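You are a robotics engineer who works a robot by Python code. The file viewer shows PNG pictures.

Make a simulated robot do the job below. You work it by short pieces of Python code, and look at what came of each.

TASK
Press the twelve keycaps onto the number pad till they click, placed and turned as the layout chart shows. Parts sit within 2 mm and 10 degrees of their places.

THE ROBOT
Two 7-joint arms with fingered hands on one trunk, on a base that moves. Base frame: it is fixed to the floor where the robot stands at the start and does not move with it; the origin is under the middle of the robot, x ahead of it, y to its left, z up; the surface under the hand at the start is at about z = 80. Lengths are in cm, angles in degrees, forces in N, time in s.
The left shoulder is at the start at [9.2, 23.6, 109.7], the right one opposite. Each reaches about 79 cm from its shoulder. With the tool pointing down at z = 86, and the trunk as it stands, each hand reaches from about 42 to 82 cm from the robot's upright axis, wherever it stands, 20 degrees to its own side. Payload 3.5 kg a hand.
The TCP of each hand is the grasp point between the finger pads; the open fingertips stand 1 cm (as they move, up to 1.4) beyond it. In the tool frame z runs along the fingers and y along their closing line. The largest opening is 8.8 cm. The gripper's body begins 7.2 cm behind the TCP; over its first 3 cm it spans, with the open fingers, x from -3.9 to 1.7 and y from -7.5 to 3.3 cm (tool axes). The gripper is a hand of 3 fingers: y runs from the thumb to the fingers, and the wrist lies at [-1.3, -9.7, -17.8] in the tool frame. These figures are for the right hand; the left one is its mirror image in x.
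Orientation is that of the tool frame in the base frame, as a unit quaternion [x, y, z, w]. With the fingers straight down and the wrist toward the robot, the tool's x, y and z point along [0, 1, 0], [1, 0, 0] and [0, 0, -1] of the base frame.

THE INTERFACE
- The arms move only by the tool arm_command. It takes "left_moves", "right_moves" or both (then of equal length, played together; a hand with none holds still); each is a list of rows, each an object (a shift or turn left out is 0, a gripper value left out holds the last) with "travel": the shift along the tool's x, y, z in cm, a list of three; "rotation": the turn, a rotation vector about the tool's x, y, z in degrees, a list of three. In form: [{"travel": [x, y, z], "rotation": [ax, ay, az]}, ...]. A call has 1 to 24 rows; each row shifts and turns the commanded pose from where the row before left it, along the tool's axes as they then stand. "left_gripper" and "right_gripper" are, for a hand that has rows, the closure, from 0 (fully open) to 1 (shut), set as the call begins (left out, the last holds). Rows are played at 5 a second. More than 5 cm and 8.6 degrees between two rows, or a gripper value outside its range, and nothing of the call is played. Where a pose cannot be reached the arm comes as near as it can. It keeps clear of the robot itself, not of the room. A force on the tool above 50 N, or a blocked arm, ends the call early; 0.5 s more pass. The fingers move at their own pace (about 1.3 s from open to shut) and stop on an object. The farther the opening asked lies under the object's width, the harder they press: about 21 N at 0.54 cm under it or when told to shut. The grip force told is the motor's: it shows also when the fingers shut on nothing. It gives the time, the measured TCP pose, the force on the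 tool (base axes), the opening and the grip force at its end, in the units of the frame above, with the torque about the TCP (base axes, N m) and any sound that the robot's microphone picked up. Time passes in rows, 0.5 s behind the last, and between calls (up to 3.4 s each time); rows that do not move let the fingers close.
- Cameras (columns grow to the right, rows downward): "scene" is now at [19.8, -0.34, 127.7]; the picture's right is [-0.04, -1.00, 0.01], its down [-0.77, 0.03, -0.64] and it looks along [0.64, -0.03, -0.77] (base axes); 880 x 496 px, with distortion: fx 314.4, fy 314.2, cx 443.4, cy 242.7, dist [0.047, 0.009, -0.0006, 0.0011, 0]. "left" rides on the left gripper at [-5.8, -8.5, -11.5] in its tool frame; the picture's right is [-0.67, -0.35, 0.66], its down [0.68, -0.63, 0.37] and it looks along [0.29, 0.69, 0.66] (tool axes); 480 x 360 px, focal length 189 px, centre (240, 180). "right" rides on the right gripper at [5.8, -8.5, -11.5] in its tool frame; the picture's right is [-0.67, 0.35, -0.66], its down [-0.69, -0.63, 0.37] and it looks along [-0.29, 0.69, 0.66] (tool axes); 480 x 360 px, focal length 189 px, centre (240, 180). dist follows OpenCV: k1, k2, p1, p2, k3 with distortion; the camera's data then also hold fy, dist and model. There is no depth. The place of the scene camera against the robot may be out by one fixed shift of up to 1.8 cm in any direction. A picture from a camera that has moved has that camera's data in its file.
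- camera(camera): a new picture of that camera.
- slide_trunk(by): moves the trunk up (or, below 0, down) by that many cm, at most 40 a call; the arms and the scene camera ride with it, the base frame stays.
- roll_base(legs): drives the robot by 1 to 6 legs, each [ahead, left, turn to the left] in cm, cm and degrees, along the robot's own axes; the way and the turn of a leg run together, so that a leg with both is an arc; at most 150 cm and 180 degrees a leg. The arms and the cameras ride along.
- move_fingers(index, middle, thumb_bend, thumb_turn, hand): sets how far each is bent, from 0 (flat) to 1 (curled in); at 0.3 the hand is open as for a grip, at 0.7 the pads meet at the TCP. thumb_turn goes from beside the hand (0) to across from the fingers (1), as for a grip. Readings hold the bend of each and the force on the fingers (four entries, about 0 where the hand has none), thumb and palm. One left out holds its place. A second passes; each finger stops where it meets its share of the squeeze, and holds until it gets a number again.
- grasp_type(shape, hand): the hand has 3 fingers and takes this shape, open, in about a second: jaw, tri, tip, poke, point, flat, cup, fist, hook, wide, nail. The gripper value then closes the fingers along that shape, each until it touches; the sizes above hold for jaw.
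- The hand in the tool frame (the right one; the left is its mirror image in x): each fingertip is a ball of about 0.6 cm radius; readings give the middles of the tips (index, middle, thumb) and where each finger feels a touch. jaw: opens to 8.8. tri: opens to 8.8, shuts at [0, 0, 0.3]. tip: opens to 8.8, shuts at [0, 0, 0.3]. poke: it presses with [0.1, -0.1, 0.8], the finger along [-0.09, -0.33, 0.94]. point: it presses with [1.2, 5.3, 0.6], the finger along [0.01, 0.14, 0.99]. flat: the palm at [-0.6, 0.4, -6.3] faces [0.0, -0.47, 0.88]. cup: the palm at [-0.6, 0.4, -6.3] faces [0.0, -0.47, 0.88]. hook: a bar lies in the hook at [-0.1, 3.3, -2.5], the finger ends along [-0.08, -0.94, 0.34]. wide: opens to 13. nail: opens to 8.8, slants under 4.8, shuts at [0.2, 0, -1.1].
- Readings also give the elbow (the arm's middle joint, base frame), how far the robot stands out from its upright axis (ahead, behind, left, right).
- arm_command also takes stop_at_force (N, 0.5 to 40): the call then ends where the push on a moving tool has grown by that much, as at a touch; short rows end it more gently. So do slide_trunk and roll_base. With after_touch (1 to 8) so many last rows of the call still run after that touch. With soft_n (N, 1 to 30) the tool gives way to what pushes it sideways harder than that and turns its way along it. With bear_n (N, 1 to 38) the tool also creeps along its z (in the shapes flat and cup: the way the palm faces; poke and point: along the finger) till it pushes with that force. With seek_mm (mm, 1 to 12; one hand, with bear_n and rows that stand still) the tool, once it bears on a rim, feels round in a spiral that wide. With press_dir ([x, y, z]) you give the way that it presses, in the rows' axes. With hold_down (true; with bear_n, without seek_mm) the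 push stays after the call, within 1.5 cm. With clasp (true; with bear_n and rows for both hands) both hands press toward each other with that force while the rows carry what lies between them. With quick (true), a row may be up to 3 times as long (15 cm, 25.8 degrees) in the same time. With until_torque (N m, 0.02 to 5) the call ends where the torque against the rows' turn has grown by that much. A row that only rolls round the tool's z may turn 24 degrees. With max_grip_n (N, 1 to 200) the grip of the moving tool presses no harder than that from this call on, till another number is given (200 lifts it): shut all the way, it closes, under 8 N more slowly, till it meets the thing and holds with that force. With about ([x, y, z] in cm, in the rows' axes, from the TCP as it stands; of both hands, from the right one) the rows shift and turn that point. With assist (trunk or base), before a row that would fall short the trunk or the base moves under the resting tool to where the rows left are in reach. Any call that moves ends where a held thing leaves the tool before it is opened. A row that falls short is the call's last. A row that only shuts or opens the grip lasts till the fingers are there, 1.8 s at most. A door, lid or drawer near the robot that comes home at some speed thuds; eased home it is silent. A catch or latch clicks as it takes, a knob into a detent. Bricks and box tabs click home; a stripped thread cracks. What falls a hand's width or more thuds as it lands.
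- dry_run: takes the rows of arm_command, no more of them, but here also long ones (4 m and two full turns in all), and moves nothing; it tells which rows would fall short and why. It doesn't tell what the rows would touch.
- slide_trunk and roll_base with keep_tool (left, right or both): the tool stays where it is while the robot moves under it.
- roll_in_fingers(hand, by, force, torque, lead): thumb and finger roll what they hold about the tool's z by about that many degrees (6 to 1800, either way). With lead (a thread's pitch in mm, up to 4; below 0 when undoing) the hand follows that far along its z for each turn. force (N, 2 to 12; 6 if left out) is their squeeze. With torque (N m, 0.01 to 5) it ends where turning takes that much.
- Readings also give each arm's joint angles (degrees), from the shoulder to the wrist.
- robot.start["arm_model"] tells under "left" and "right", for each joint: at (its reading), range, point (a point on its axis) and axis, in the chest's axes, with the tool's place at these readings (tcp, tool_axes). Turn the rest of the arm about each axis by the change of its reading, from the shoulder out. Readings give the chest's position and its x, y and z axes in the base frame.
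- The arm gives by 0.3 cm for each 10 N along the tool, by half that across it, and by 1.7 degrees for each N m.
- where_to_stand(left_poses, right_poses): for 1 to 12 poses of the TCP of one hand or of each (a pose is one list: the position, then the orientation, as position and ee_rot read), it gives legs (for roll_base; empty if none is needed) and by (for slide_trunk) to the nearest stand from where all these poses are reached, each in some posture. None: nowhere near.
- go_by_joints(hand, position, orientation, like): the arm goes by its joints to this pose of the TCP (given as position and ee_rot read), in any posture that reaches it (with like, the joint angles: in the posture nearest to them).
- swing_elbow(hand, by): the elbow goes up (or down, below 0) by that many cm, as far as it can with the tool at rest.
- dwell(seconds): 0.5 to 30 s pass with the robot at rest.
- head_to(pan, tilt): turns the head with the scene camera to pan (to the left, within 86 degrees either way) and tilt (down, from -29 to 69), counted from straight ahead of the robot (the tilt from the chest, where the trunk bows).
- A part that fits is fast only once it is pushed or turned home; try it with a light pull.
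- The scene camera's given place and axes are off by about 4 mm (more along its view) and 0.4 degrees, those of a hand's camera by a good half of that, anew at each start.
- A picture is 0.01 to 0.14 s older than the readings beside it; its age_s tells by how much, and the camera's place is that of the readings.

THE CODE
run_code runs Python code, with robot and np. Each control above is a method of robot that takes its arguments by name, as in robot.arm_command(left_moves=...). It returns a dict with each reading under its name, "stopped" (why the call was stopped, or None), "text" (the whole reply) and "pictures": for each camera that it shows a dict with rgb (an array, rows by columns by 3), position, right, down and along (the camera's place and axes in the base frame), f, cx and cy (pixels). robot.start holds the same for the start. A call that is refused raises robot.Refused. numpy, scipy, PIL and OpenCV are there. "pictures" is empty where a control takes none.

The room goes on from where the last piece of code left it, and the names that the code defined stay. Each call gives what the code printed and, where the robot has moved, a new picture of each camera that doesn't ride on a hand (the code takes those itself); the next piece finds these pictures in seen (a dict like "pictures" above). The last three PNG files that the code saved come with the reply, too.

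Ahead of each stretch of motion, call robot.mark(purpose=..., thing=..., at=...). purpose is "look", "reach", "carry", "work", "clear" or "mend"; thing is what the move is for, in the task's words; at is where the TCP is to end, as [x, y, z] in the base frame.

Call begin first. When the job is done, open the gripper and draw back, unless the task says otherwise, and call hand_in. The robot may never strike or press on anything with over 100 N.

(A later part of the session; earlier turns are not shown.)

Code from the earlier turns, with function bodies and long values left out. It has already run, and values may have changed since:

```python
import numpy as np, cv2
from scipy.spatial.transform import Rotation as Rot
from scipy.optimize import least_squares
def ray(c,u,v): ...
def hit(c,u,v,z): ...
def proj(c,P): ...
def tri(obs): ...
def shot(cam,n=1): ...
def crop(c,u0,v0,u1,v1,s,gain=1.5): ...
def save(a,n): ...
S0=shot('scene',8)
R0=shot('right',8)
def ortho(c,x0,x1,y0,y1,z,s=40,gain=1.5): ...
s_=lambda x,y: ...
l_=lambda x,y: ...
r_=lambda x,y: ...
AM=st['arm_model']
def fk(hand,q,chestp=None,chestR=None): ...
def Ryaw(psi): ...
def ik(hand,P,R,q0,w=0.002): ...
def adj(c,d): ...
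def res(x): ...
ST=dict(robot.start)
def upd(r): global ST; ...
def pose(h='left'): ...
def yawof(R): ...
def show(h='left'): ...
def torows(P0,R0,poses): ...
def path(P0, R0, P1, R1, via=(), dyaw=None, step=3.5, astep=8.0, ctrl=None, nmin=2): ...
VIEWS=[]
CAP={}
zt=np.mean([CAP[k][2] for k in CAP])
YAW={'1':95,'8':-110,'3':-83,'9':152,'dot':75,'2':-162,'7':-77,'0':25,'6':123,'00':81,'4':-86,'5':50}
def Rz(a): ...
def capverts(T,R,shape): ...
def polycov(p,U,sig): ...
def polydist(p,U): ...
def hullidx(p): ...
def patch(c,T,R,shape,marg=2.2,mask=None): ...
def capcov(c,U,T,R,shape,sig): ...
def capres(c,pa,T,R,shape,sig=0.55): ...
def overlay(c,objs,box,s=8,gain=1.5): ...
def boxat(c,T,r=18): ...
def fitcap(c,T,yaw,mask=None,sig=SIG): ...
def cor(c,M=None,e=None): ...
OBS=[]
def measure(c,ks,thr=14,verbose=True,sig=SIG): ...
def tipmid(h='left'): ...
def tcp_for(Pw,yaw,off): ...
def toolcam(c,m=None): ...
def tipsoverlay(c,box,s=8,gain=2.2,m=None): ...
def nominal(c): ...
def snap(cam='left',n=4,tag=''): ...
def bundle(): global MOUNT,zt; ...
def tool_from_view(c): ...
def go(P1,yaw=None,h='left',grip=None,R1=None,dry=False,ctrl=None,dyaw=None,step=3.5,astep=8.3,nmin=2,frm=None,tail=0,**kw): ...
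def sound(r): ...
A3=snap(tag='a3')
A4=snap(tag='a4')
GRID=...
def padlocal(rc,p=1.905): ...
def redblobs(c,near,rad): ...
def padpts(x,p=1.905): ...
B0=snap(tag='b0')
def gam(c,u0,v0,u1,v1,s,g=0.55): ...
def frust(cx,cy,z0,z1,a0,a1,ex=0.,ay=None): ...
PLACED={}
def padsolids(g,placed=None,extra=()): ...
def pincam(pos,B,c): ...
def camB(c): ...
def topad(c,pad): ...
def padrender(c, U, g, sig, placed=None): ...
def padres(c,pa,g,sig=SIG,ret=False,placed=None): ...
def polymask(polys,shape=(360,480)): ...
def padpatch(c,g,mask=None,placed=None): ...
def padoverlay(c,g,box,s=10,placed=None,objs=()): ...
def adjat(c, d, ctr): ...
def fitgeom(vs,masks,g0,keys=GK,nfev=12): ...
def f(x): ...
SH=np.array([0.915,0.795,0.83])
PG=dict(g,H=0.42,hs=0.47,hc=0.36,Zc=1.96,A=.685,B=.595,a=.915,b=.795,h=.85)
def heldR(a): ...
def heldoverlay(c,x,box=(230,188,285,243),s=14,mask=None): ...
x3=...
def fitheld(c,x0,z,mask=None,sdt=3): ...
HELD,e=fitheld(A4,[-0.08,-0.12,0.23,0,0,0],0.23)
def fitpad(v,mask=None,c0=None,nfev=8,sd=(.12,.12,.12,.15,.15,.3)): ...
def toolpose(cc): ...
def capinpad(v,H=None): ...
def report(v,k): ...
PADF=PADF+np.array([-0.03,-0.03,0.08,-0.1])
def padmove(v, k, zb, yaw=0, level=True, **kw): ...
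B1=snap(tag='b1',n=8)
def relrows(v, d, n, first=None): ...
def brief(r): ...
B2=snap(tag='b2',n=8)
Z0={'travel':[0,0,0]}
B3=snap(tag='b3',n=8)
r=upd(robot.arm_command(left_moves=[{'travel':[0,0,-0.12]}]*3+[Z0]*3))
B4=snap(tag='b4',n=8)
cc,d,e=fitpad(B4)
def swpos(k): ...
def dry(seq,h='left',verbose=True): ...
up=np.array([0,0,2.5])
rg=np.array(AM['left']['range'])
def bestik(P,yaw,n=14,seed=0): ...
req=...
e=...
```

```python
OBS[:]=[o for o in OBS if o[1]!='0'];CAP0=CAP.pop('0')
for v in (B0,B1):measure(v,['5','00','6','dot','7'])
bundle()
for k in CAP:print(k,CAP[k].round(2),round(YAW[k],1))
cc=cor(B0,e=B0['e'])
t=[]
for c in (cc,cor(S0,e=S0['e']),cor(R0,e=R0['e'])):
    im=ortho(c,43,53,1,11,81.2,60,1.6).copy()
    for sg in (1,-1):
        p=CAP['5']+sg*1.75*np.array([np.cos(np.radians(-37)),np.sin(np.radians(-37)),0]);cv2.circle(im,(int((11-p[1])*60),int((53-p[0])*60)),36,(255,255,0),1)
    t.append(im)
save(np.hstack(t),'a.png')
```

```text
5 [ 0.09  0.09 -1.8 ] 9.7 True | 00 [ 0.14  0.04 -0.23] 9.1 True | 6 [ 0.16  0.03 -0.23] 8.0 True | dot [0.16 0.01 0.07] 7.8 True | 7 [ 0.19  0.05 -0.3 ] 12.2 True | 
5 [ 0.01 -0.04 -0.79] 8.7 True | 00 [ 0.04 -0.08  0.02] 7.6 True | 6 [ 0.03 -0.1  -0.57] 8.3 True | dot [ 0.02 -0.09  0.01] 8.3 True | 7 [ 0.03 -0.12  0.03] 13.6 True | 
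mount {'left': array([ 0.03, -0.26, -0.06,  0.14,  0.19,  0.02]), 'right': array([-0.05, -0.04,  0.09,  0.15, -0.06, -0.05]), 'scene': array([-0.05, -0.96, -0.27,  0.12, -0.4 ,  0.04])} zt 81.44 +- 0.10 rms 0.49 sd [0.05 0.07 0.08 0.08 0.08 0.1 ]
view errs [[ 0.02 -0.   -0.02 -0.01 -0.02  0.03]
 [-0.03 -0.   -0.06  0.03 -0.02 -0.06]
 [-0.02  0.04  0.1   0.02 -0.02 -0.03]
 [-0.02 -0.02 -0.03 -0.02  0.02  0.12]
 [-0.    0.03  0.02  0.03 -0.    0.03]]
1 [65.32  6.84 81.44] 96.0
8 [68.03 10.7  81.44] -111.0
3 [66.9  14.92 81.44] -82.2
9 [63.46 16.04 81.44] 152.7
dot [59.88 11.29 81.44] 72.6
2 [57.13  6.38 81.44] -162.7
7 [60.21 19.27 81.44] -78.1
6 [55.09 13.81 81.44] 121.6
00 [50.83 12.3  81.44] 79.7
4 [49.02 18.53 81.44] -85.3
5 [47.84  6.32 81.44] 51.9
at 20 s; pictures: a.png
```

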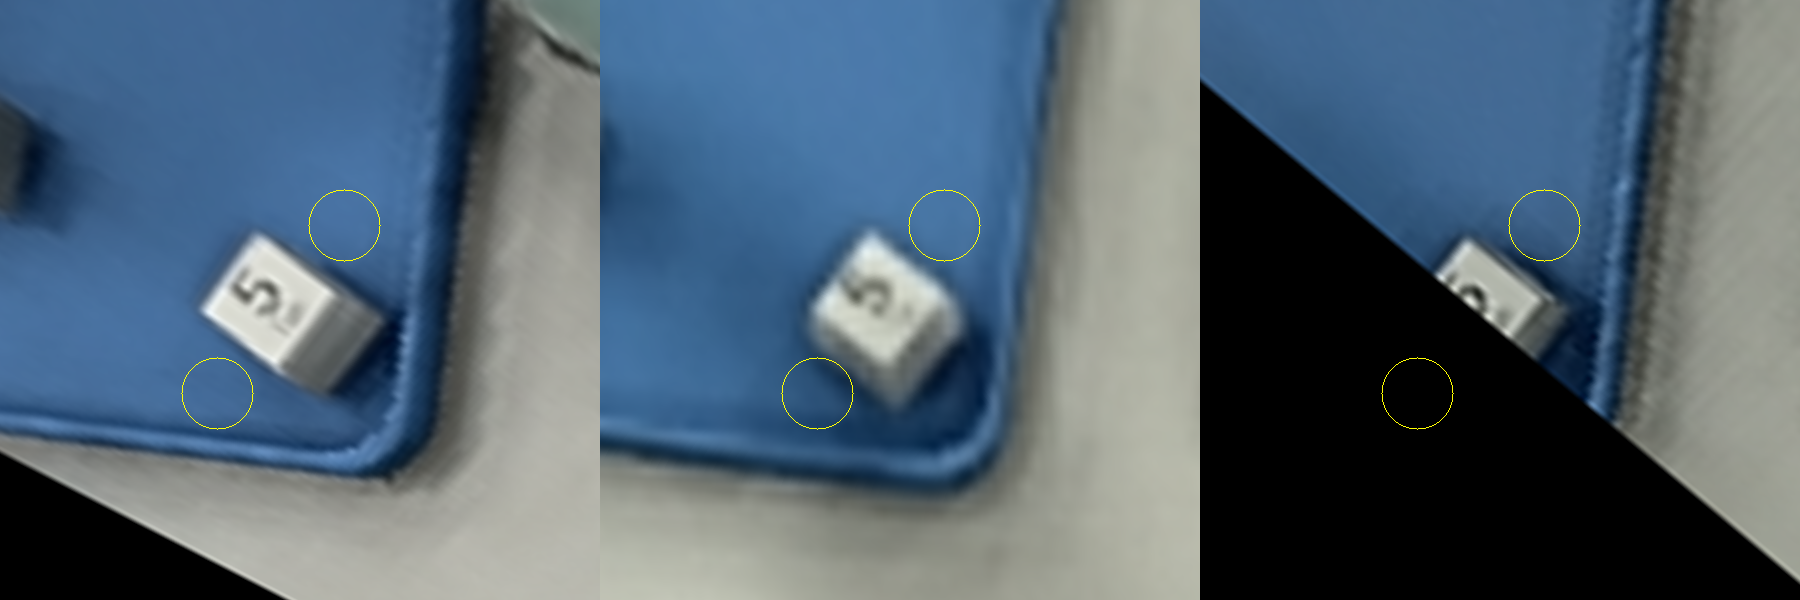

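```python
HOPEN=polymask([[(0,100),(180,136),(198,142),(236,174),(250,193),(250,203),(243,205),(232,203),(234,220),(246,222),(258,219),(268,224),(273,238),(262,250),(246,256),(222,258),(150,260),(110,360),(0,360)]])
def locate(v,target=None,verbose=True):
    cc=cor(v);ob=[]
    for k in CAP:
        if k==target:continue
        Vv=capverts(CAP[k],Rz(YAW[k]),SH)
        if ((Vv-cc['position'])@cc['along']).min()<4:continue
        p=proj(cc,Vv)
        if p.min()<3 or p[:,0].max()>477 or p[:,1].max()>357:continue
        if (polymask([p[hullidx(p)]])&HOPEN).any():continue
        r=fitcap(cc,CAP[k],YAW[k])
        if r is None:continue
        x,e=r
        if e<14 and np.linalg.norm(x[:2]-CAP[k][:2])<0.5 and abs(x[2]-YAW[k])<6:ob.append((k,proj(cc,np.r_[x[:2],zt])[0]))
        elif verbose:print('  odd',k,(x-np.r_[CAP[k][:2],YAW[k]]).round(2),round(e,1))
    def f(e):
        r=[e/[.07,.07,.07,.1,.1,.12]]
        if ob:r.append(((proj(cor(v,e=e),np.array([CAP[k] for k,_ in ob]))-np.array([u for _,u in ob]))/0.2).ravel())
        return np.concatenate(r)
    s=least_squares(f,np.zeros(6));v['e']=s.x;v['ob']=ob
    if verbose:print('  used',[k for k,_ in ob],'e',s.x.round(2),'rms',np.std(s.fun).round(2))
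    if target:
        cc=cor(v,e=v['e']);x,e=fitcap(cc,CAP[target],YAW[target],mask=~HOPEN)
        print('  target',target,'shift',(x-np.r_[CAP[target][:2],YAW[target]]).round(2),'res',round(e,1))
        v['tgt']=x;v['tres']=e
    return tool_from_view(v)
def legend(v,x,s=110):
    # cap seen from above, turned so that its legend should stand upright
    cc=cor(v,e=v['e']);g=np.linspace(1.3,-1.3,int(2.6*s));X,Y=np.meshgrid(g,g,indexing='ij')
    Pw=np.r_[x[:2],zt]+np.c_[X.ravel(),Y.ravel(),np.zeros(X.size)]@Rz(x[2]).T;uv=(proj(cc,Pw)-.5).astype(np.float32)
    return np.clip(cv2.remap(v['rgb'].astype(np.float32),uv[:,0].reshape(X.shape),uv[:,1].reshape(X.shape),cv2.INTER_CUBIC)*1.7,0,255).astype(np.uint8)
PICK={'5':-90,'4':0,'1':-90,'3':0,'6':-90,'7':0,'dot':-90,'00':-90,'9':-90,'2':0,'8':0}  # hand heading minus legend heading
GOFF=np.array([-0.07,-0.08,0.3]);OPEN=0.74
def fl(v):return [float(a) for a in v]
def approach(k,release=True,h=2.2,dry=False,rise=4.0,**kw):
    yaw=YAW[k]+PICK[k];T=tcp_for(CAP[k],yaw,GOFF)+[0,0,h];P0,R0=pose()
    ps=path(P0,R0,T,Ryaw(yaw),dyaw=yaw-yawof(R0) if abs(yaw-yawof(R0))<200 else None,ctrl=[P0+[0,0,rise],np.r_[T[:2],P0[2]+rise*0.8]],step=3.2,astep=8.4)
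    # no turning until the tips are clear of the keys
    lead=[(P0+[0,0,0.9],R0)];ps=path(lead[0][0],R0,T,Ryaw(yaw),dyaw=yaw-yawof(R0),ctrl=[P0+[0,0,rise],np.r_[T[:2],P0[2]+rise*0.8]],step=3.2,astep=8.4)
    rows=([Z0] if release else [])+torows(P0,R0,lead+ps)
    t=robot.dry_run(left_moves=rows)['text'].split('\nleft fingertips')[0];print(len(rows),t)
    if dry or 'every row' not in t:return None
    robot.mark(purpose='reach',thing='keycap '+NAME(k),at=fl(T-[0,0,h]))
    r=upd(robot.arm_command(left_moves=rows,left_gripper=OPEN,**kw));brief(r)
    return look_tray(k)
def NAME(k):return '. (Del)' if k=='dot' else k
def look_tray(k):
    v=snap(tag='pre'+k,n=6);P,R=locate(v,k);x=v['tgt']
    print('  cap in tool',(R.T@(np.r_[x[:2],zt]-P)).round(2),'yaw err',round((yawof(R)-x[2]-PICK[k]+180)%360-180,1))
    cc=cor(v,e=v['e']);im=overlay(cc,[(np.r_[x[:2],zt],Rz(x[2]),SH)],(215,170,305,260),8,1.7);lg=cv2.resize(legend(v,x),(720,720))
    save(crop(v,0,0,480,360,2,1.5),'a.png');save(np.hstack([im,lg]),'b.png');return v
V=approach('5')
```

```text
8 every row is in reach
t 22.9 stop None P [47.94, 6.32, 84.11] F [-0.4, -0.6, 0.4] mean None w 2.37 ff [0.0, 0.0, 0.0, 0.1, 0.0, 0.0] touch None tips [[0.01, 1.85, 0.26], [0.01, -1.93, 0.29]] []
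  used ['7', '6', '00'] e [ 0.03  0.06  0.06  0.05 -0.07 -0.04] rms 0.54
  target 5 shift [0.03 0.   0.43] res 7.8
  cap in tool [-0.09 -0.02  2.67] yaw err -0.6
at 23 s; pictures: scene, a.png, b.png
```

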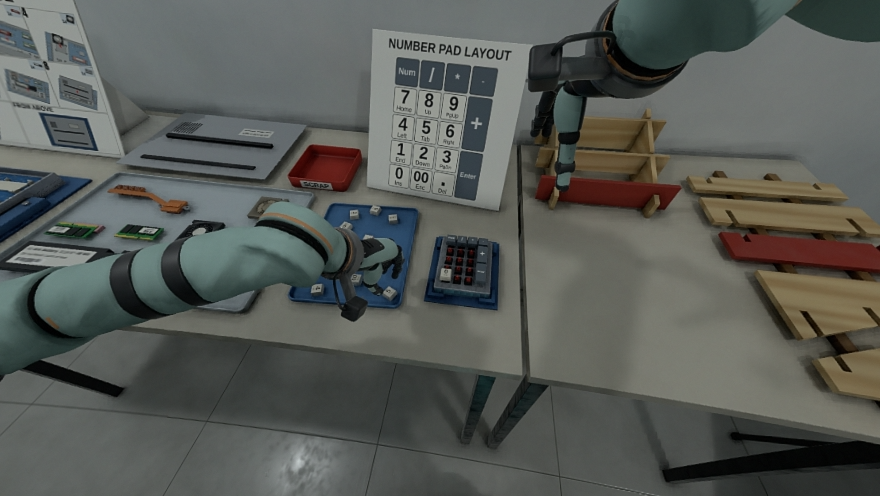

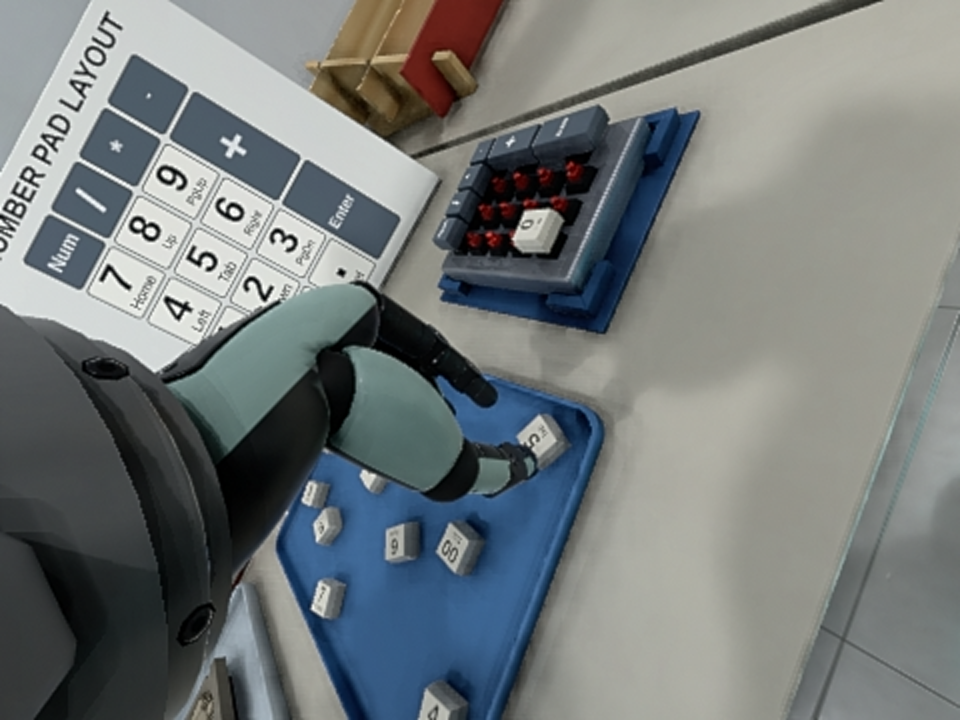

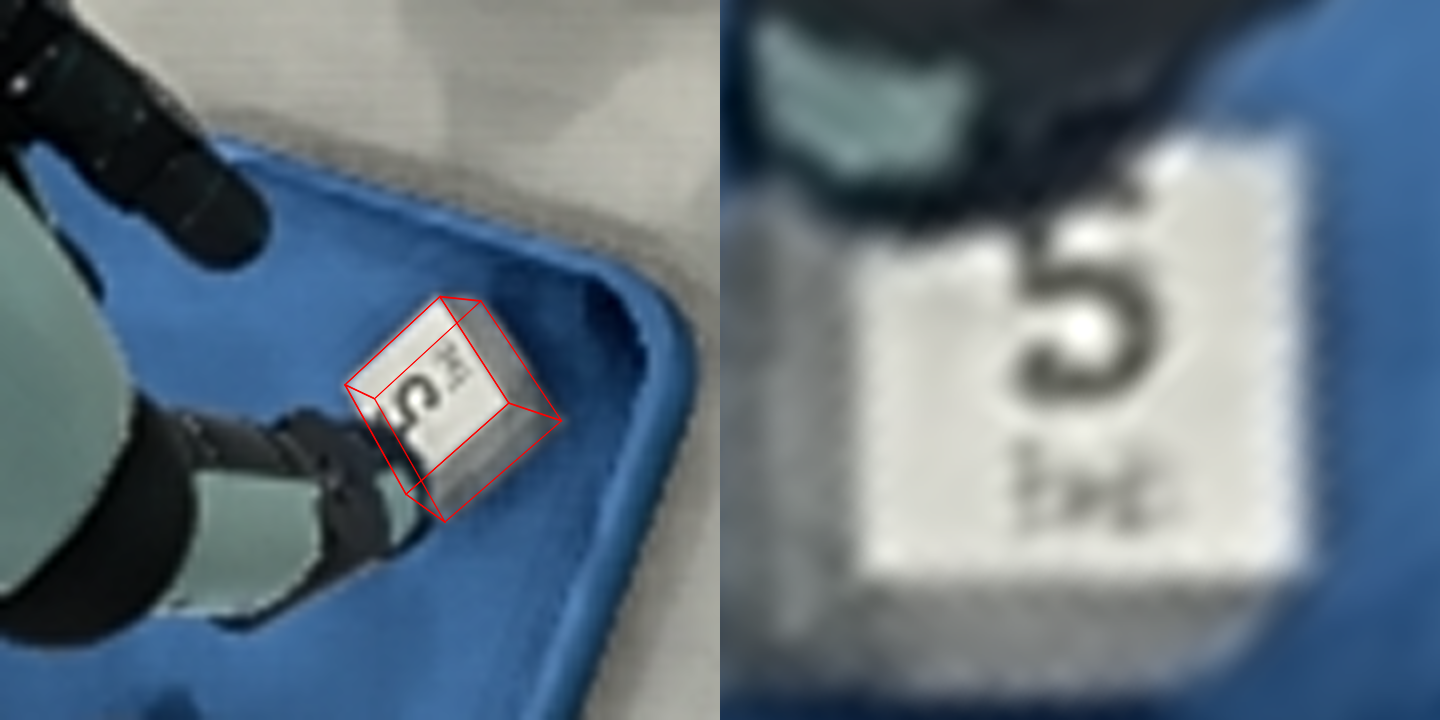

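```python
def descend(k,v,goff=None,grip=None):
    goff=GOFF if goff is None else np.array(goff);P,R=tool_from_view(v);x=v['tgt'];CAP[k]=np.r_[x[:2],zt];YAW[k]=x[2]
    yaw=x[2]+PICK[k];T=tcp_for(CAP[k],yaw,goff)
    r=go(T,yaw,frm=(P,R),ctrl=[np.r_[T[:2],P[2]-.2],T+[0,0,.8]],step=0.75,tail=1,grip=grip);brief(r)
    v2=snap(tag='at'+k,n=6);P,R=locate(v2,k);x=v2['tgt'];ct=R.T@(np.r_[x[:2],zt]-P);v2['ct']=ct
    print('  cap in tool',ct.round(2),'yaw err',round((yawof(R)-x[2]-PICK[k]+180)%360-180,1),'tilt',np.degrees(R[:2,2]).round(1))
    return v2
def close(k,v2,force=5,dz=0):
    global HELD,HK
    r=upd(robot.arm_command(left_moves=[{'travel':[0,0,dz]}] if dz else [Z0],left_gripper=1.0,max_grip_n=force));brief(r)
    v=snap(tag='held'+k,n=8);P,R=locate(v,None,verbose=False) if False else (None,None)
    C=CAP.pop(k);P,R=locate(v);z=(R.T@(C-P))[2];print('  z in tool',round(z,2),'before',round(v2['ct'][2],2))
    z=0.5*(z+v2['ct'][2]-dz)
    HELD,e=fitheld(v,[v2['ct'][0],-0.12,z,0,0,0],z);HK=k;print('  held',HELD.round(2),round(e,2))
    save(np.hstack([heldoverlay(v2,np.r_[v2['ct'],0,0,0],s=12),heldoverlay(v,HELD,s=12)]),'b.png');return v
V2=descend('5',V)
ok=abs(V2['ct'][0]+.07)<.15 and abs(V2['ct'][1]+.08)<.2 and 0.1<V2['ct'][2]<0.42
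if ok:V3=close('5',V2)
```

```text
t 24.5 stop None P [47.99, 6.36, 81.46] F [-0.2, 0.4, 0.3] mean None w 2.37 ff [0.0, 0.1, 0.1, 0.0, 0.1, 0.1] touch None tips [[0.01, 1.85, 0.26], [0.01, -1.93, 0.29]] []
  used [] e [0. 0. 0. 0. 0. 0.] rms 0.0
  target 5 shift [-0.1  -0.09  0.23] res 9.2
  cap in tool [-0.19 -0.08  0.04] yaw err -0.4 tilt [-0.1 -0.2]
at 25 s; pictures: scene
```

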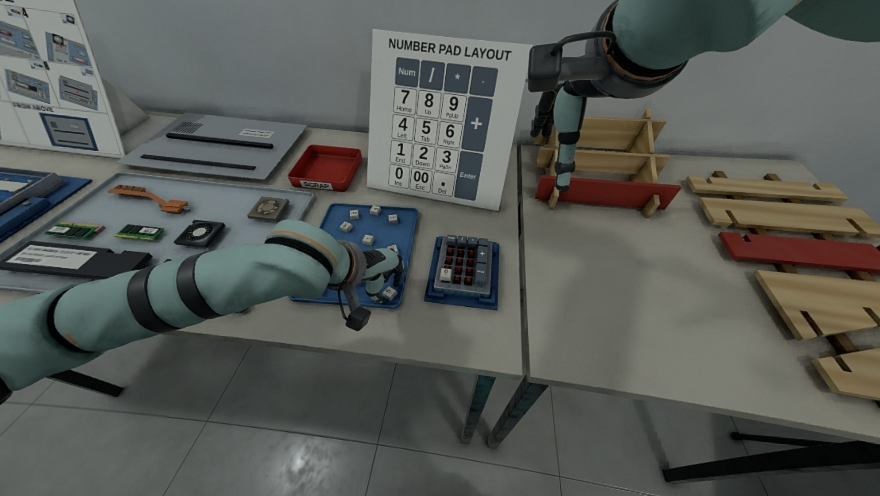

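```python
for v in (V,V2):
    cc,d,e=fitpad(v,mask=HOPEN);P,R=toolpose(cc);Pw=PADF[:3]+Rz(PADF[3])@P;print(d.round(2),e,Pw.round(2),tool_from_view(v)[0].round(2),v['P'].round(2))
save(crop(V2,0,0,480,360,2,1.5),'a.png')
save(np.hstack([heldoverlay(V2,np.r_[V2['ct'],0,0,0],s=12),heldoverlay(A3,x3[0],s=12)]),'b.png')
print(fitheld(V2,np.r_[V2['ct'],0,0,0],0.12,mask=HOPEN))
```

```text
[ 0.18 -0.08 -0.08  0.02 -0.04 -0.07] 0.2321238536201611 [48.07  6.19 83.96] [47.94  6.36 84.11] [47.9   6.3  84.04]
[ 0.15 -0.06 -0.01 -0.02  0.14  0.11] 0.24022973425421312 [48.06  6.24 81.48] [47.95  6.33 81.48] [47.95  6.33 81.48]
(array([-0.14777713, -0.01809288,  0.12      , -0.69773852, -0.76779761,
        0.08177144]), np.float64(0.35524746633008414))
at 25 s; pictures: a.png, b.png
```

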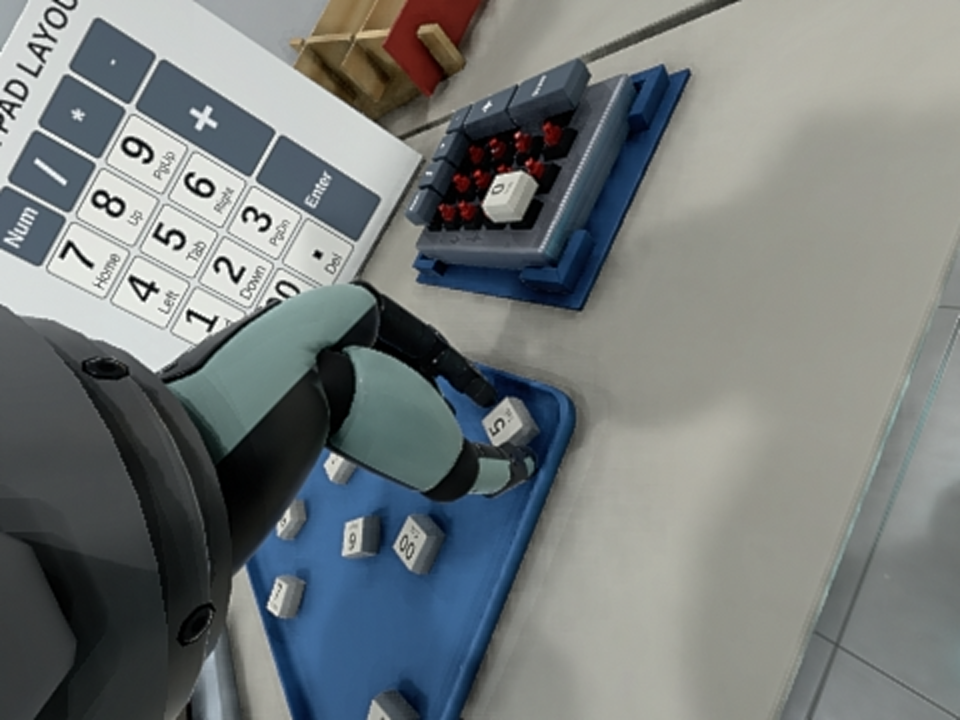

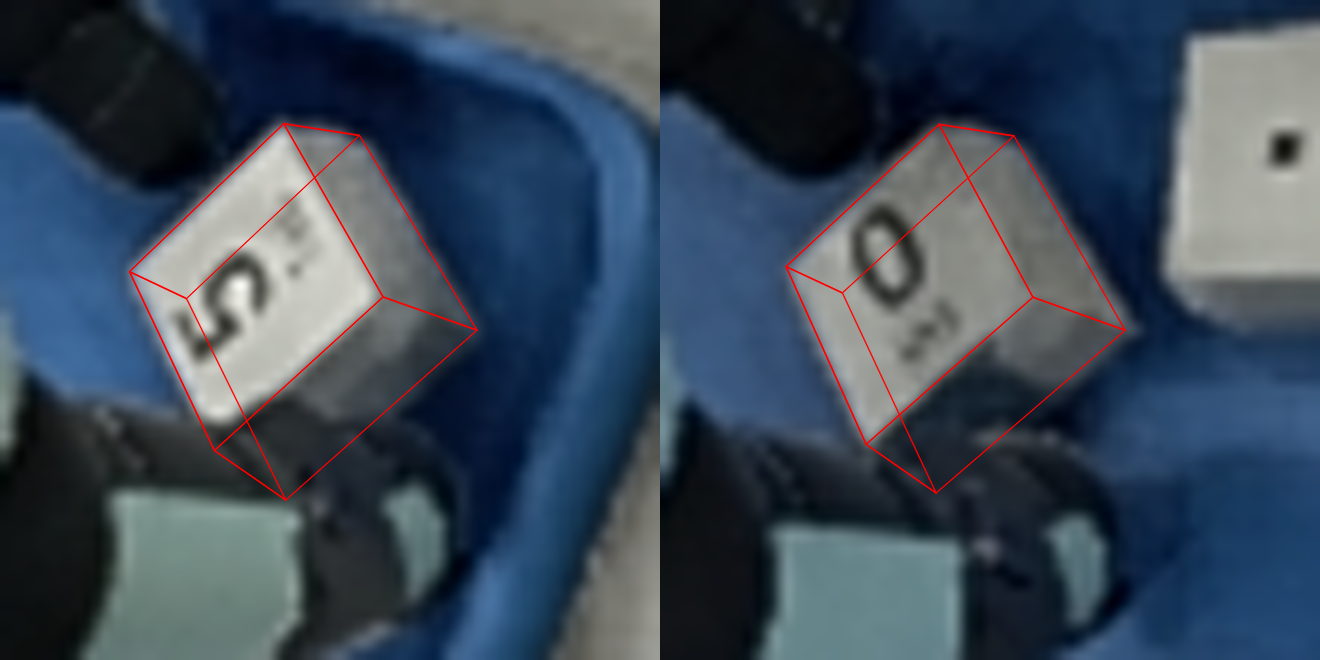

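```python
HOPEN=polymask([[(0,140),(80,180),(130,155),(178,138),(193,141),(236,175),(250,193),(250,203),(243,206),(229,203),(235,220),(246,221),(258,218),(267,222),(271,236),(263,244),(247,250),(236,250),(222,253),(209,249),(167,228),(142,246),(118,286),(112,360),(0,360)]])
P,R=locate(V2,'5');V2['ct']=R.T@(np.r_[V2['tgt'][:2],zt]-P);print(V2['ct'])
def close(k,v2,force=5,goff=None,thr=0.09):
    global HELD,HK
    goff=GOFF if goff is None else np.array(goff);d=v2['ct']-goff
    d=np.where(np.abs(d)>thr,d,0);d[1]=0
    rows=([{'travel':fl(d)}] if d.any() else [])+[Z0]
    r=upd(robot.arm_command(left_moves=rows,left_gripper=1.0,max_grip_n=force));brief(r)
    v=snap(tag='held'+k,n=8)
    C=CAP.pop(k);P,R=locate(v);z=(R.T@(C-P))[2];print('  z in tool',round(z,2),'expected',round(v2['ct'][2]-d[2],2))
    z=0.5*(z+v2['ct'][2]-d[2])
    HELD,e=fitheld(v,[v2['ct'][0]-d[0],-0.12,z,0,0,0],z);HK=k;print('  held',HELD.round(2),round(e,2))
    save(np.hstack([heldoverlay(v2,np.r_[v2['ct'],0,0,0],s=12),heldoverlay(v,HELD,s=12)]),'b.png');return v
V3=close('5',V2,goff=[-0.07,-0.08,0.25])
```

```text
odd 9 [-0.74 -0.06  6.73] 14.7
  used ['7', '6', '00'] e [ 0.01  0.09  0.06  0.06 -0.04  0.05] rms 0.49
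  target 5 shift [-0.02  0.02  0.2 ] res 9.5
[-0.15992889 -0.02839444  0.10312665]
t 25.4 stop None P [47.79, 6.41, 81.78] F [0.6, -0.4, 1.1] mean None w 1.23 ff [1.5, 0.0, 0.0, 0.0, 1.6, 0.1] touch [[0.08, 0.91, 0.44], None, [0.01, -0.7, 0.49]] tips [[0.03, 1.37, 0.3], [0.02, -1.16, 0.31]] []
  odd 9 [-0.3   0.03  4.97] 14.2
  used ['7', '6', '00'] e [ 0.02  0.03  0.   -0.    0.   -0.01] rms 0.27
  z in tool 0.33 expected 0.25
  held [-0.08  0.14  0.29  0.11 -0.4   0.05] 0.32
at 25 s; pictures: scene, b.png
```

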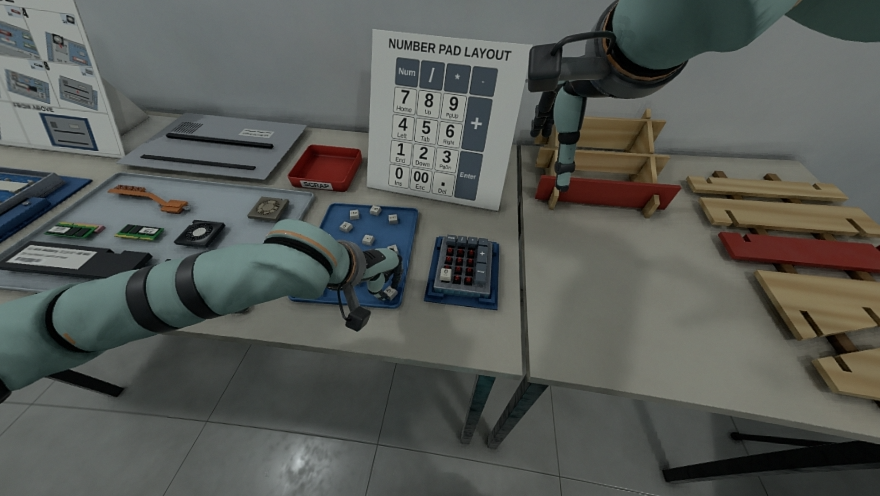

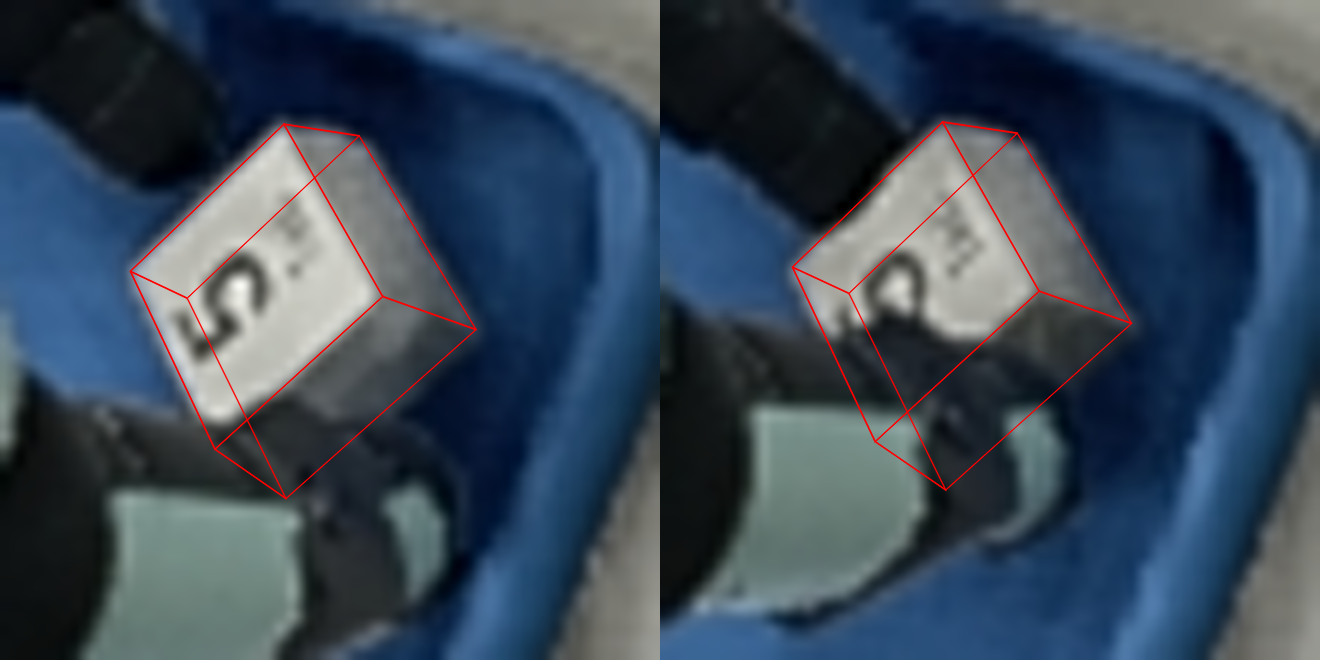

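```python
r=upd(robot.arm_command(left_moves=[Z0]*2));brief(r)
v=snap(tag='held5',n=8);HELD,e=fitheld(v,HELD,HELD[2]);print(HELD.round(2),e);save(heldoverlay(v,HELD,s=12),'c.png')
def carry(k,zb=2.9,rise=7.0,dry=False,**kw):
    yaw=PADF[3]+PICK[k];P0,R0=pose();R1=Ryaw(yaw-0*HELD[5])
    T=swpos(k)+[0,0,zb]-R1@(HELD[:3]+[0,0,SH[2]])
    lead=[(P0+[0,0,0.8],R0)];dy=yaw-yawof(R0)
    ps=path(lead[0][0],R0,T,R1,dyaw=dy,ctrl=[P0+[0,0,rise],T+[0,0,2.5]],step=3.2,astep=8.4)
    rows=torows(P0,R0,lead+ps)+[Z0]
    t=robot.dry_run(left_moves=rows[:24])['text'].split('\nleft fingertips')[0];print(len(rows),t)
    if dry or 'every row' not in t:return None
    robot.mark(purpose='carry',thing='keycap '+NAME(k),at=fl(T-[0,0,zb-1.1]))
    if len(rows)>24:rows=rows[:24]
    r=upd(robot.arm_command(left_moves=rows,**kw));brief(r)
    return look_pad(k)
def look_pad(k,tag='pad'):
    v=snap(tag=tag+k,n=8);cc,d,e=fitpad(v);print('  pad fit',d.round(3),round(e,2));report(v,k)
    T,Rc,_=capinpad(v);p=proj(cc,[[5.6,3,2],[5.6,-5,2],[-4,3,0],[-4,-5,0]]);u0,v0=np.maximum(p.min(0).astype(int)-3,0);u1,v1=np.minimum(p.max(0).astype(int)+3,[480,360])
    save(padoverlay(cc,PG,(u0,v0,u1,v1),7,objs=[capverts(T,Rc,SH)]),'a.png')
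    save(np.hstack([heldoverlay(v,HELD,s=12),cv2.resize(gam(v,215,165,310,260,7),(660,660))]),'b.png');return v
V4=carry('5')
```

```text
t 26.1 stop None P [47.8, 6.42, 81.76] F [0.3, -0.5, 0.5] mean [0.29, 0.22, 0.57] w 1.33 ff [4.4, 0.0, 0.1, 0.0, 4.3, 0.0] touch [[-0.03, 0.91, 0.41], None, [0.0, -0.73, 0.34]] tips [[0.02, 1.23, 0.31], [-0.02, -1.21, 0.18]] []
[-0.09  0.21  0.29  0.54  0.62  0.82] 0.35551521932323576
11 every row is in reach
t 28.7 stop None P [52.93, -5.7, 86.34] F [0.0, -0.1, -0.2] mean None w 1.33 ff [4.1, 0.1, 0.0, 0.0, 3.9, 0.0] touch [[0.0, 0.93, 0.4], None, [-0.08, -0.69, 0.3]] tips [[0.02, 1.23, 0.31], [0.0, -1.03, 0.22]] []
  pad fit [ 0.071  0.115  0.089 -0.052  0.014 -0.122] 0.29
cap bottom rel. switch [0.16  0.03  2.825] (stem top 1.25) tilt [-0.8 -0.7] yaw -90.9
at 29 s; pictures: scene, c.png, a.png, b.png
```

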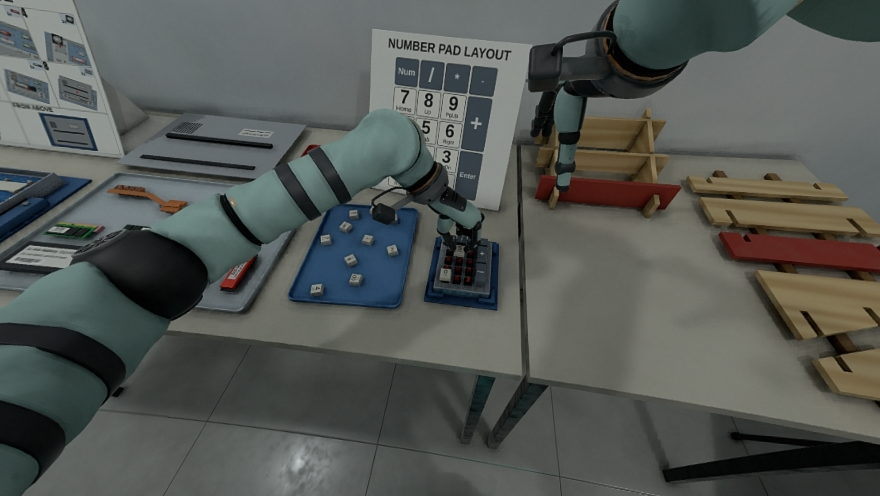

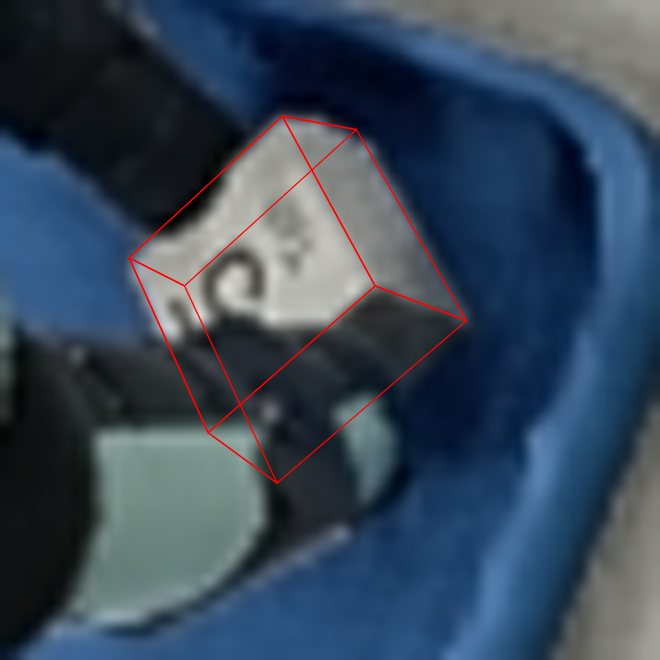

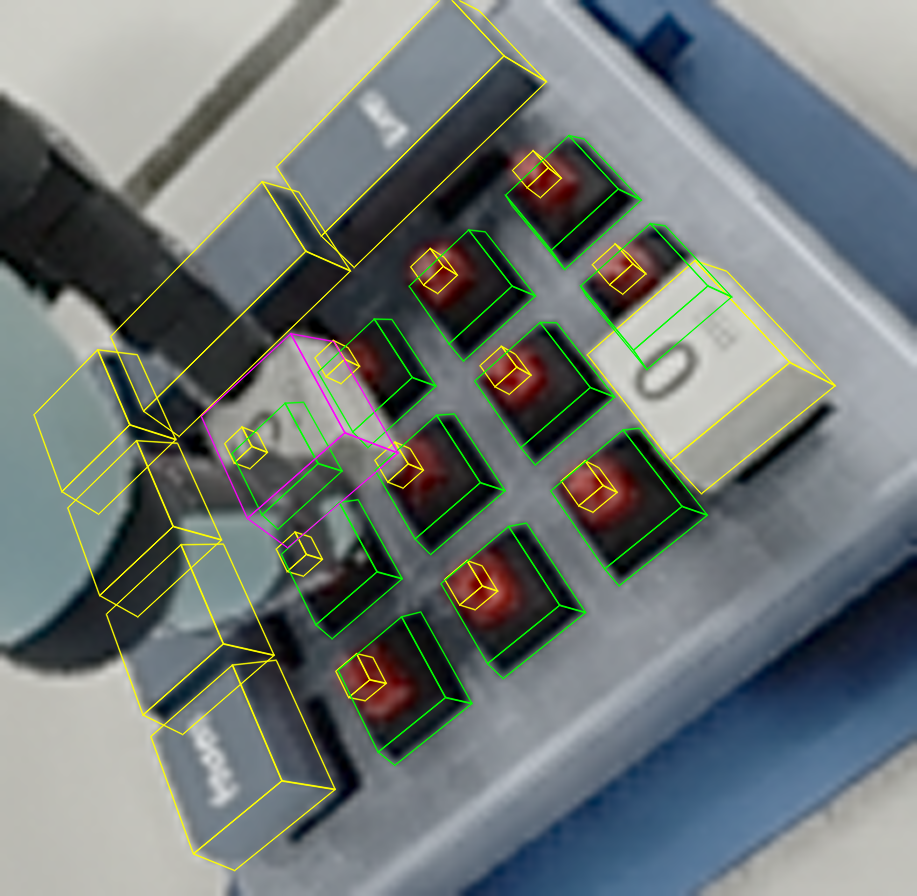

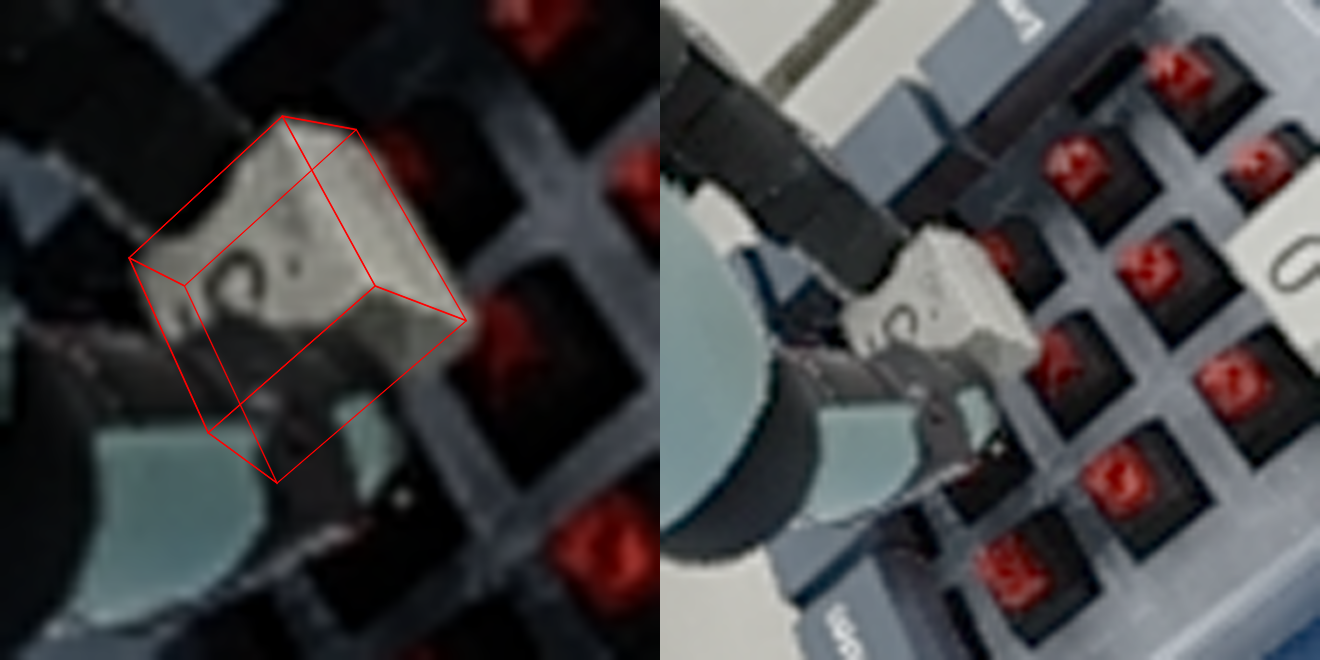

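```python
from scipy.ndimage import map_coordinates,gaussian_filter
# silhouette edges of the held cap that the fingers leave visible: (vertex a, vertex b, from, to)
def edgepts(c,V,edges,mask=None,rng=2.2):
    L=c['rgb']@np.array([.3,.59,.11]);p=proj(c,V);ctr=p.mean(0);out=[];s=np.arange(-rng,rng+.01,.1)
    for a,b,t0,t1 in edges:
        e=p[b]-p[a];n=np.array([-e[1],e[0]])/np.linalg.norm(e)
        if n@(p[a]-ctr)<0:n=-n
        m=max(2,int(np.linalg.norm(e)*(t1-t0)/0.8))
        for t in np.linspace(t0,t1,m):
            q=p[a]+t*e;Q=q+s[:,None]*n-.5
            if mask is not None and mask[int(q[1]),int(q[0])]:continue
            tg=e/np.linalg.norm(e)
            pr=np.mean([map_coordinates(L,[Q[:,1]+o*tg[1],Q[:,0]+o*tg[0]],order=3,mode='nearest',prefilter=True) for o in (-.5,0,.5)],0)
            gr=-np.gradient(pr,s);i=gr.argmax()
            if i<2 or i>len(s)-3 or gr[i]<8:continue
            lo=i
            while lo>0 and gr[lo-1]>gr[i]*.5:lo-=1
            hi=i
            while hi<len(s)-1 and gr[hi+1]>gr[i]*.5:hi+=1
            w=gr[lo:hi+1]-gr[i]*.5;o=(w*s[lo:hi+1]).sum()/w.sum()
            out.append((a,b,q+o*n,min(1,gr[i]/30),o))
    return out
def edgeres(c,V,E):
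    p=proj(c,V);ctr=p.mean(0);r=[]
    for a,b,q,w,_ in E:
        e=p[b]-p[a];n=np.array([-e[1],e[0]])/np.linalg.norm(e)
        if n@(p[a]-ctr)<0:n=-n
        r.append((q-p[a])@n*w)
    return np.array(r)
tc=toolcam(V4);print(proj(tc,capverts(HELD[:3],heldR(HELD[3:]),SH)).round(1))
```

```text
[[240.8 209.5]
 [247.3 224.1]
 [261.3 211.8]
 [253.5 197.7]
 [245.4 211.8]
 [253.1 228.3]
 [268.9 214.7]
 [259.7 198.8]]
at 29 s; pictures: none, as the robot has not moved
```

```python
S4=snap('scene',8)
c=topad(cor(S4),PADF);T,Rc,_=capinpad(V4)
m=polymask([[(425,200),(490,200),(490,247),(470,262),(450,260),(425,250)]],(496,880))
cc,d,e=fitpad(S4,mask=m);print(d.round(2),e)
save(np.hstack([padoverlay(cc,PG,(430,225,500,295),12,objs=[capverts(T,Rc,SH)]),gam(S4,430,225,500,295,12)]),'a.png')
```

```text
[ 0.08  0.02 -0.04  0.07  0.04  0.25] 0.21815501012097446
at 29 s; pictures: a.png
```

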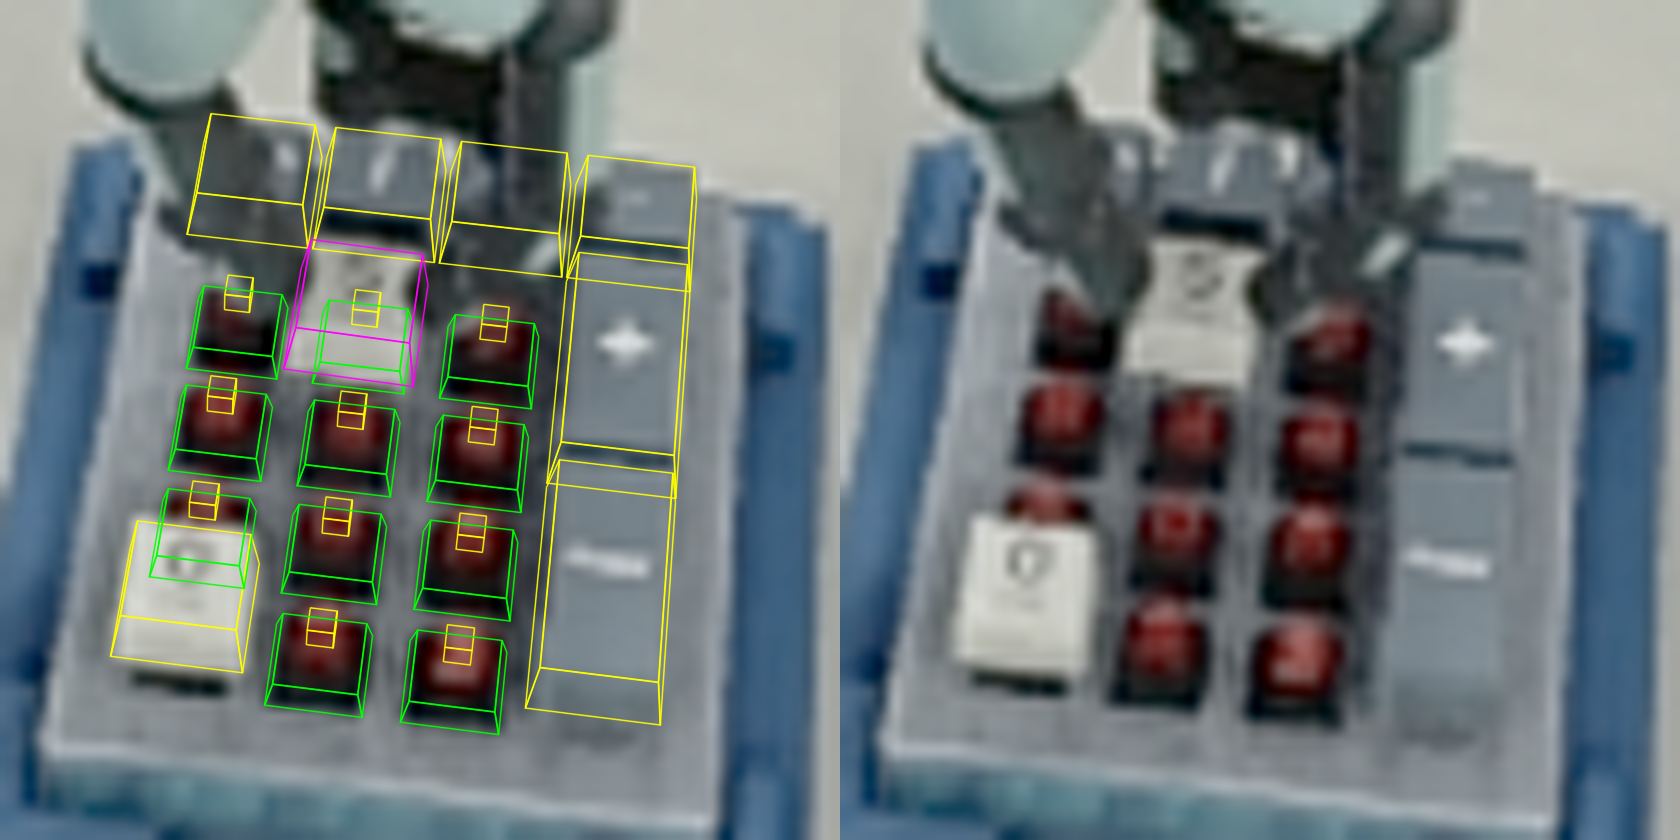

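```python
EDG=[(0,1,.08,.36),(0,3,.84,.93),(3,7,.2,.8),(7,6,.08,.93),(6,5,.05,.27)]
def fitheld2(v,H,sdz=0.001,sdt=1.0,verbose=True,edges=None):
    tc=toolcam(v);x=np.array(H,float);x0=x.copy();x0[3:5]=0
    for it in range(3):
        E=edgepts(tc,capverts(x[:3],heldR(x[3:]),SH),edges or EDG)
        def f(y):
            r=(edgeres(tc,capverts(y[:3],heldR(y[3:6]),SH),E)-y[6]*np.array([e[3] for e in E]))/0.25
            return np.r_[np.sign(r)*np.sqrt(2*(np.sqrt(1+r*r)-1))*0.6,(y[:6]-x0)/[.3,.3,sdz,sdt,sdt,4],(y[6]-0.1)/0.15]
        s=least_squares(f,np.r_[x,0],x_scale=[.1,.1,.1,3,3,3,.3]);x=s.x[:6]
    if verbose:
        r=edgeres(tc,capverts(x[:3],heldR(x[3:]),SH),E)
        print('  edge fit',x.round(2),'grow %.2f'%s.x[6],{(a,b):(sum(1 for e in E if e[:2]==(a,b)),round(float(np.mean([q for q,e in zip(r,E) if e[:2]==(a,b)] or [0])),2)) for a,b,_,_ in (edges or EDG)})
    return x
H0=np.array([-0.1,-0.12,0.23,0,0,0.7])
for v in (A4,B0,B1,B2,B3):
    x=fitheld2(v,H0)
    if 'pc' in v:print('      bottom rel. switch',(capinpad(v,x)[2]-padlocal(GRID['0'])).round(3))
for v in (VIEWS[-3],V4):x=fitheld2(v,HELD)
```

```text
edge fit [-0.1  -0.15  0.23 -0.16  0.11  0.14] grow 0.24 {(0, 1): (5, 0.29), (0, 3): (2, 0.45), (3, 7): (4, 0.34), (7, 6): (20, 0.24), (6, 5): (5, 0.3)}
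  edge fit [-0.15 -0.21  0.23  0.16 -0.1   0.01] grow 0.17 {(0, 1): (2, 0.65), (0, 3): (2, 0.21), (3, 7): (4, 0.01), (7, 6): (20, 0.2), (6, 5): (5, -0.02)}
      bottom rel. switch [-0.093 -0.299  3.724]
  edge fit [-0.16 -0.24  0.23 -0.06 -0.01  0.93] grow 0.18 {(0, 1): (5, 0.07), (0, 3): (2, 0.65), (3, 7): (4, 0.14), (7, 6): (20, 0.17), (6, 5): (5, 0.27)}
      bottom rel. switch [-0.074  0.019  1.564]
  edge fit [-0.15 -0.22  0.23 -0.19  0.09  0.05] grow 0.26 {(0, 1): (5, 0.29), (0, 3): (2, 0.72), (3, 7): (4, 0.39), (7, 6): (20, 0.26), (6, 5): (5, 0.38)}
      bottom rel. switch [-0.061 -0.064  1.138]
  edge fit [-0.15 -0.18  0.23 -0.3   0.08  0.28] grow 0.28 {(0, 1): (5, 0.3), (0, 3): (2, 0.7), (3, 7): (4, 0.46), (7, 6): (20, 0.27), (6, 5): (5, 0.44)}
      bottom rel. switch [-0.018 -0.046  1.089]
  edge fit [-0.09  0.17  0.29  0.03  0.02  0.63] grow 0.20 {(0, 1): (5, 0.28), (0, 3): (2, 0.22), (3, 7): (4, 0.16), (7, 6): (19, 0.21), (6, 5): (5, 0.11)}
  edge fit [-0.1   0.07  0.29 -0.23  0.07  0.56] grow 0.27 {(0, 1): (5, 0.3), (0, 3): (2, 0.89), (3, 7): (4, 0.32), (7, 6): (19, 0.26), (6, 5): (5, 0.39)}
at 29 s; pictures: none, as the robot has not moved
```

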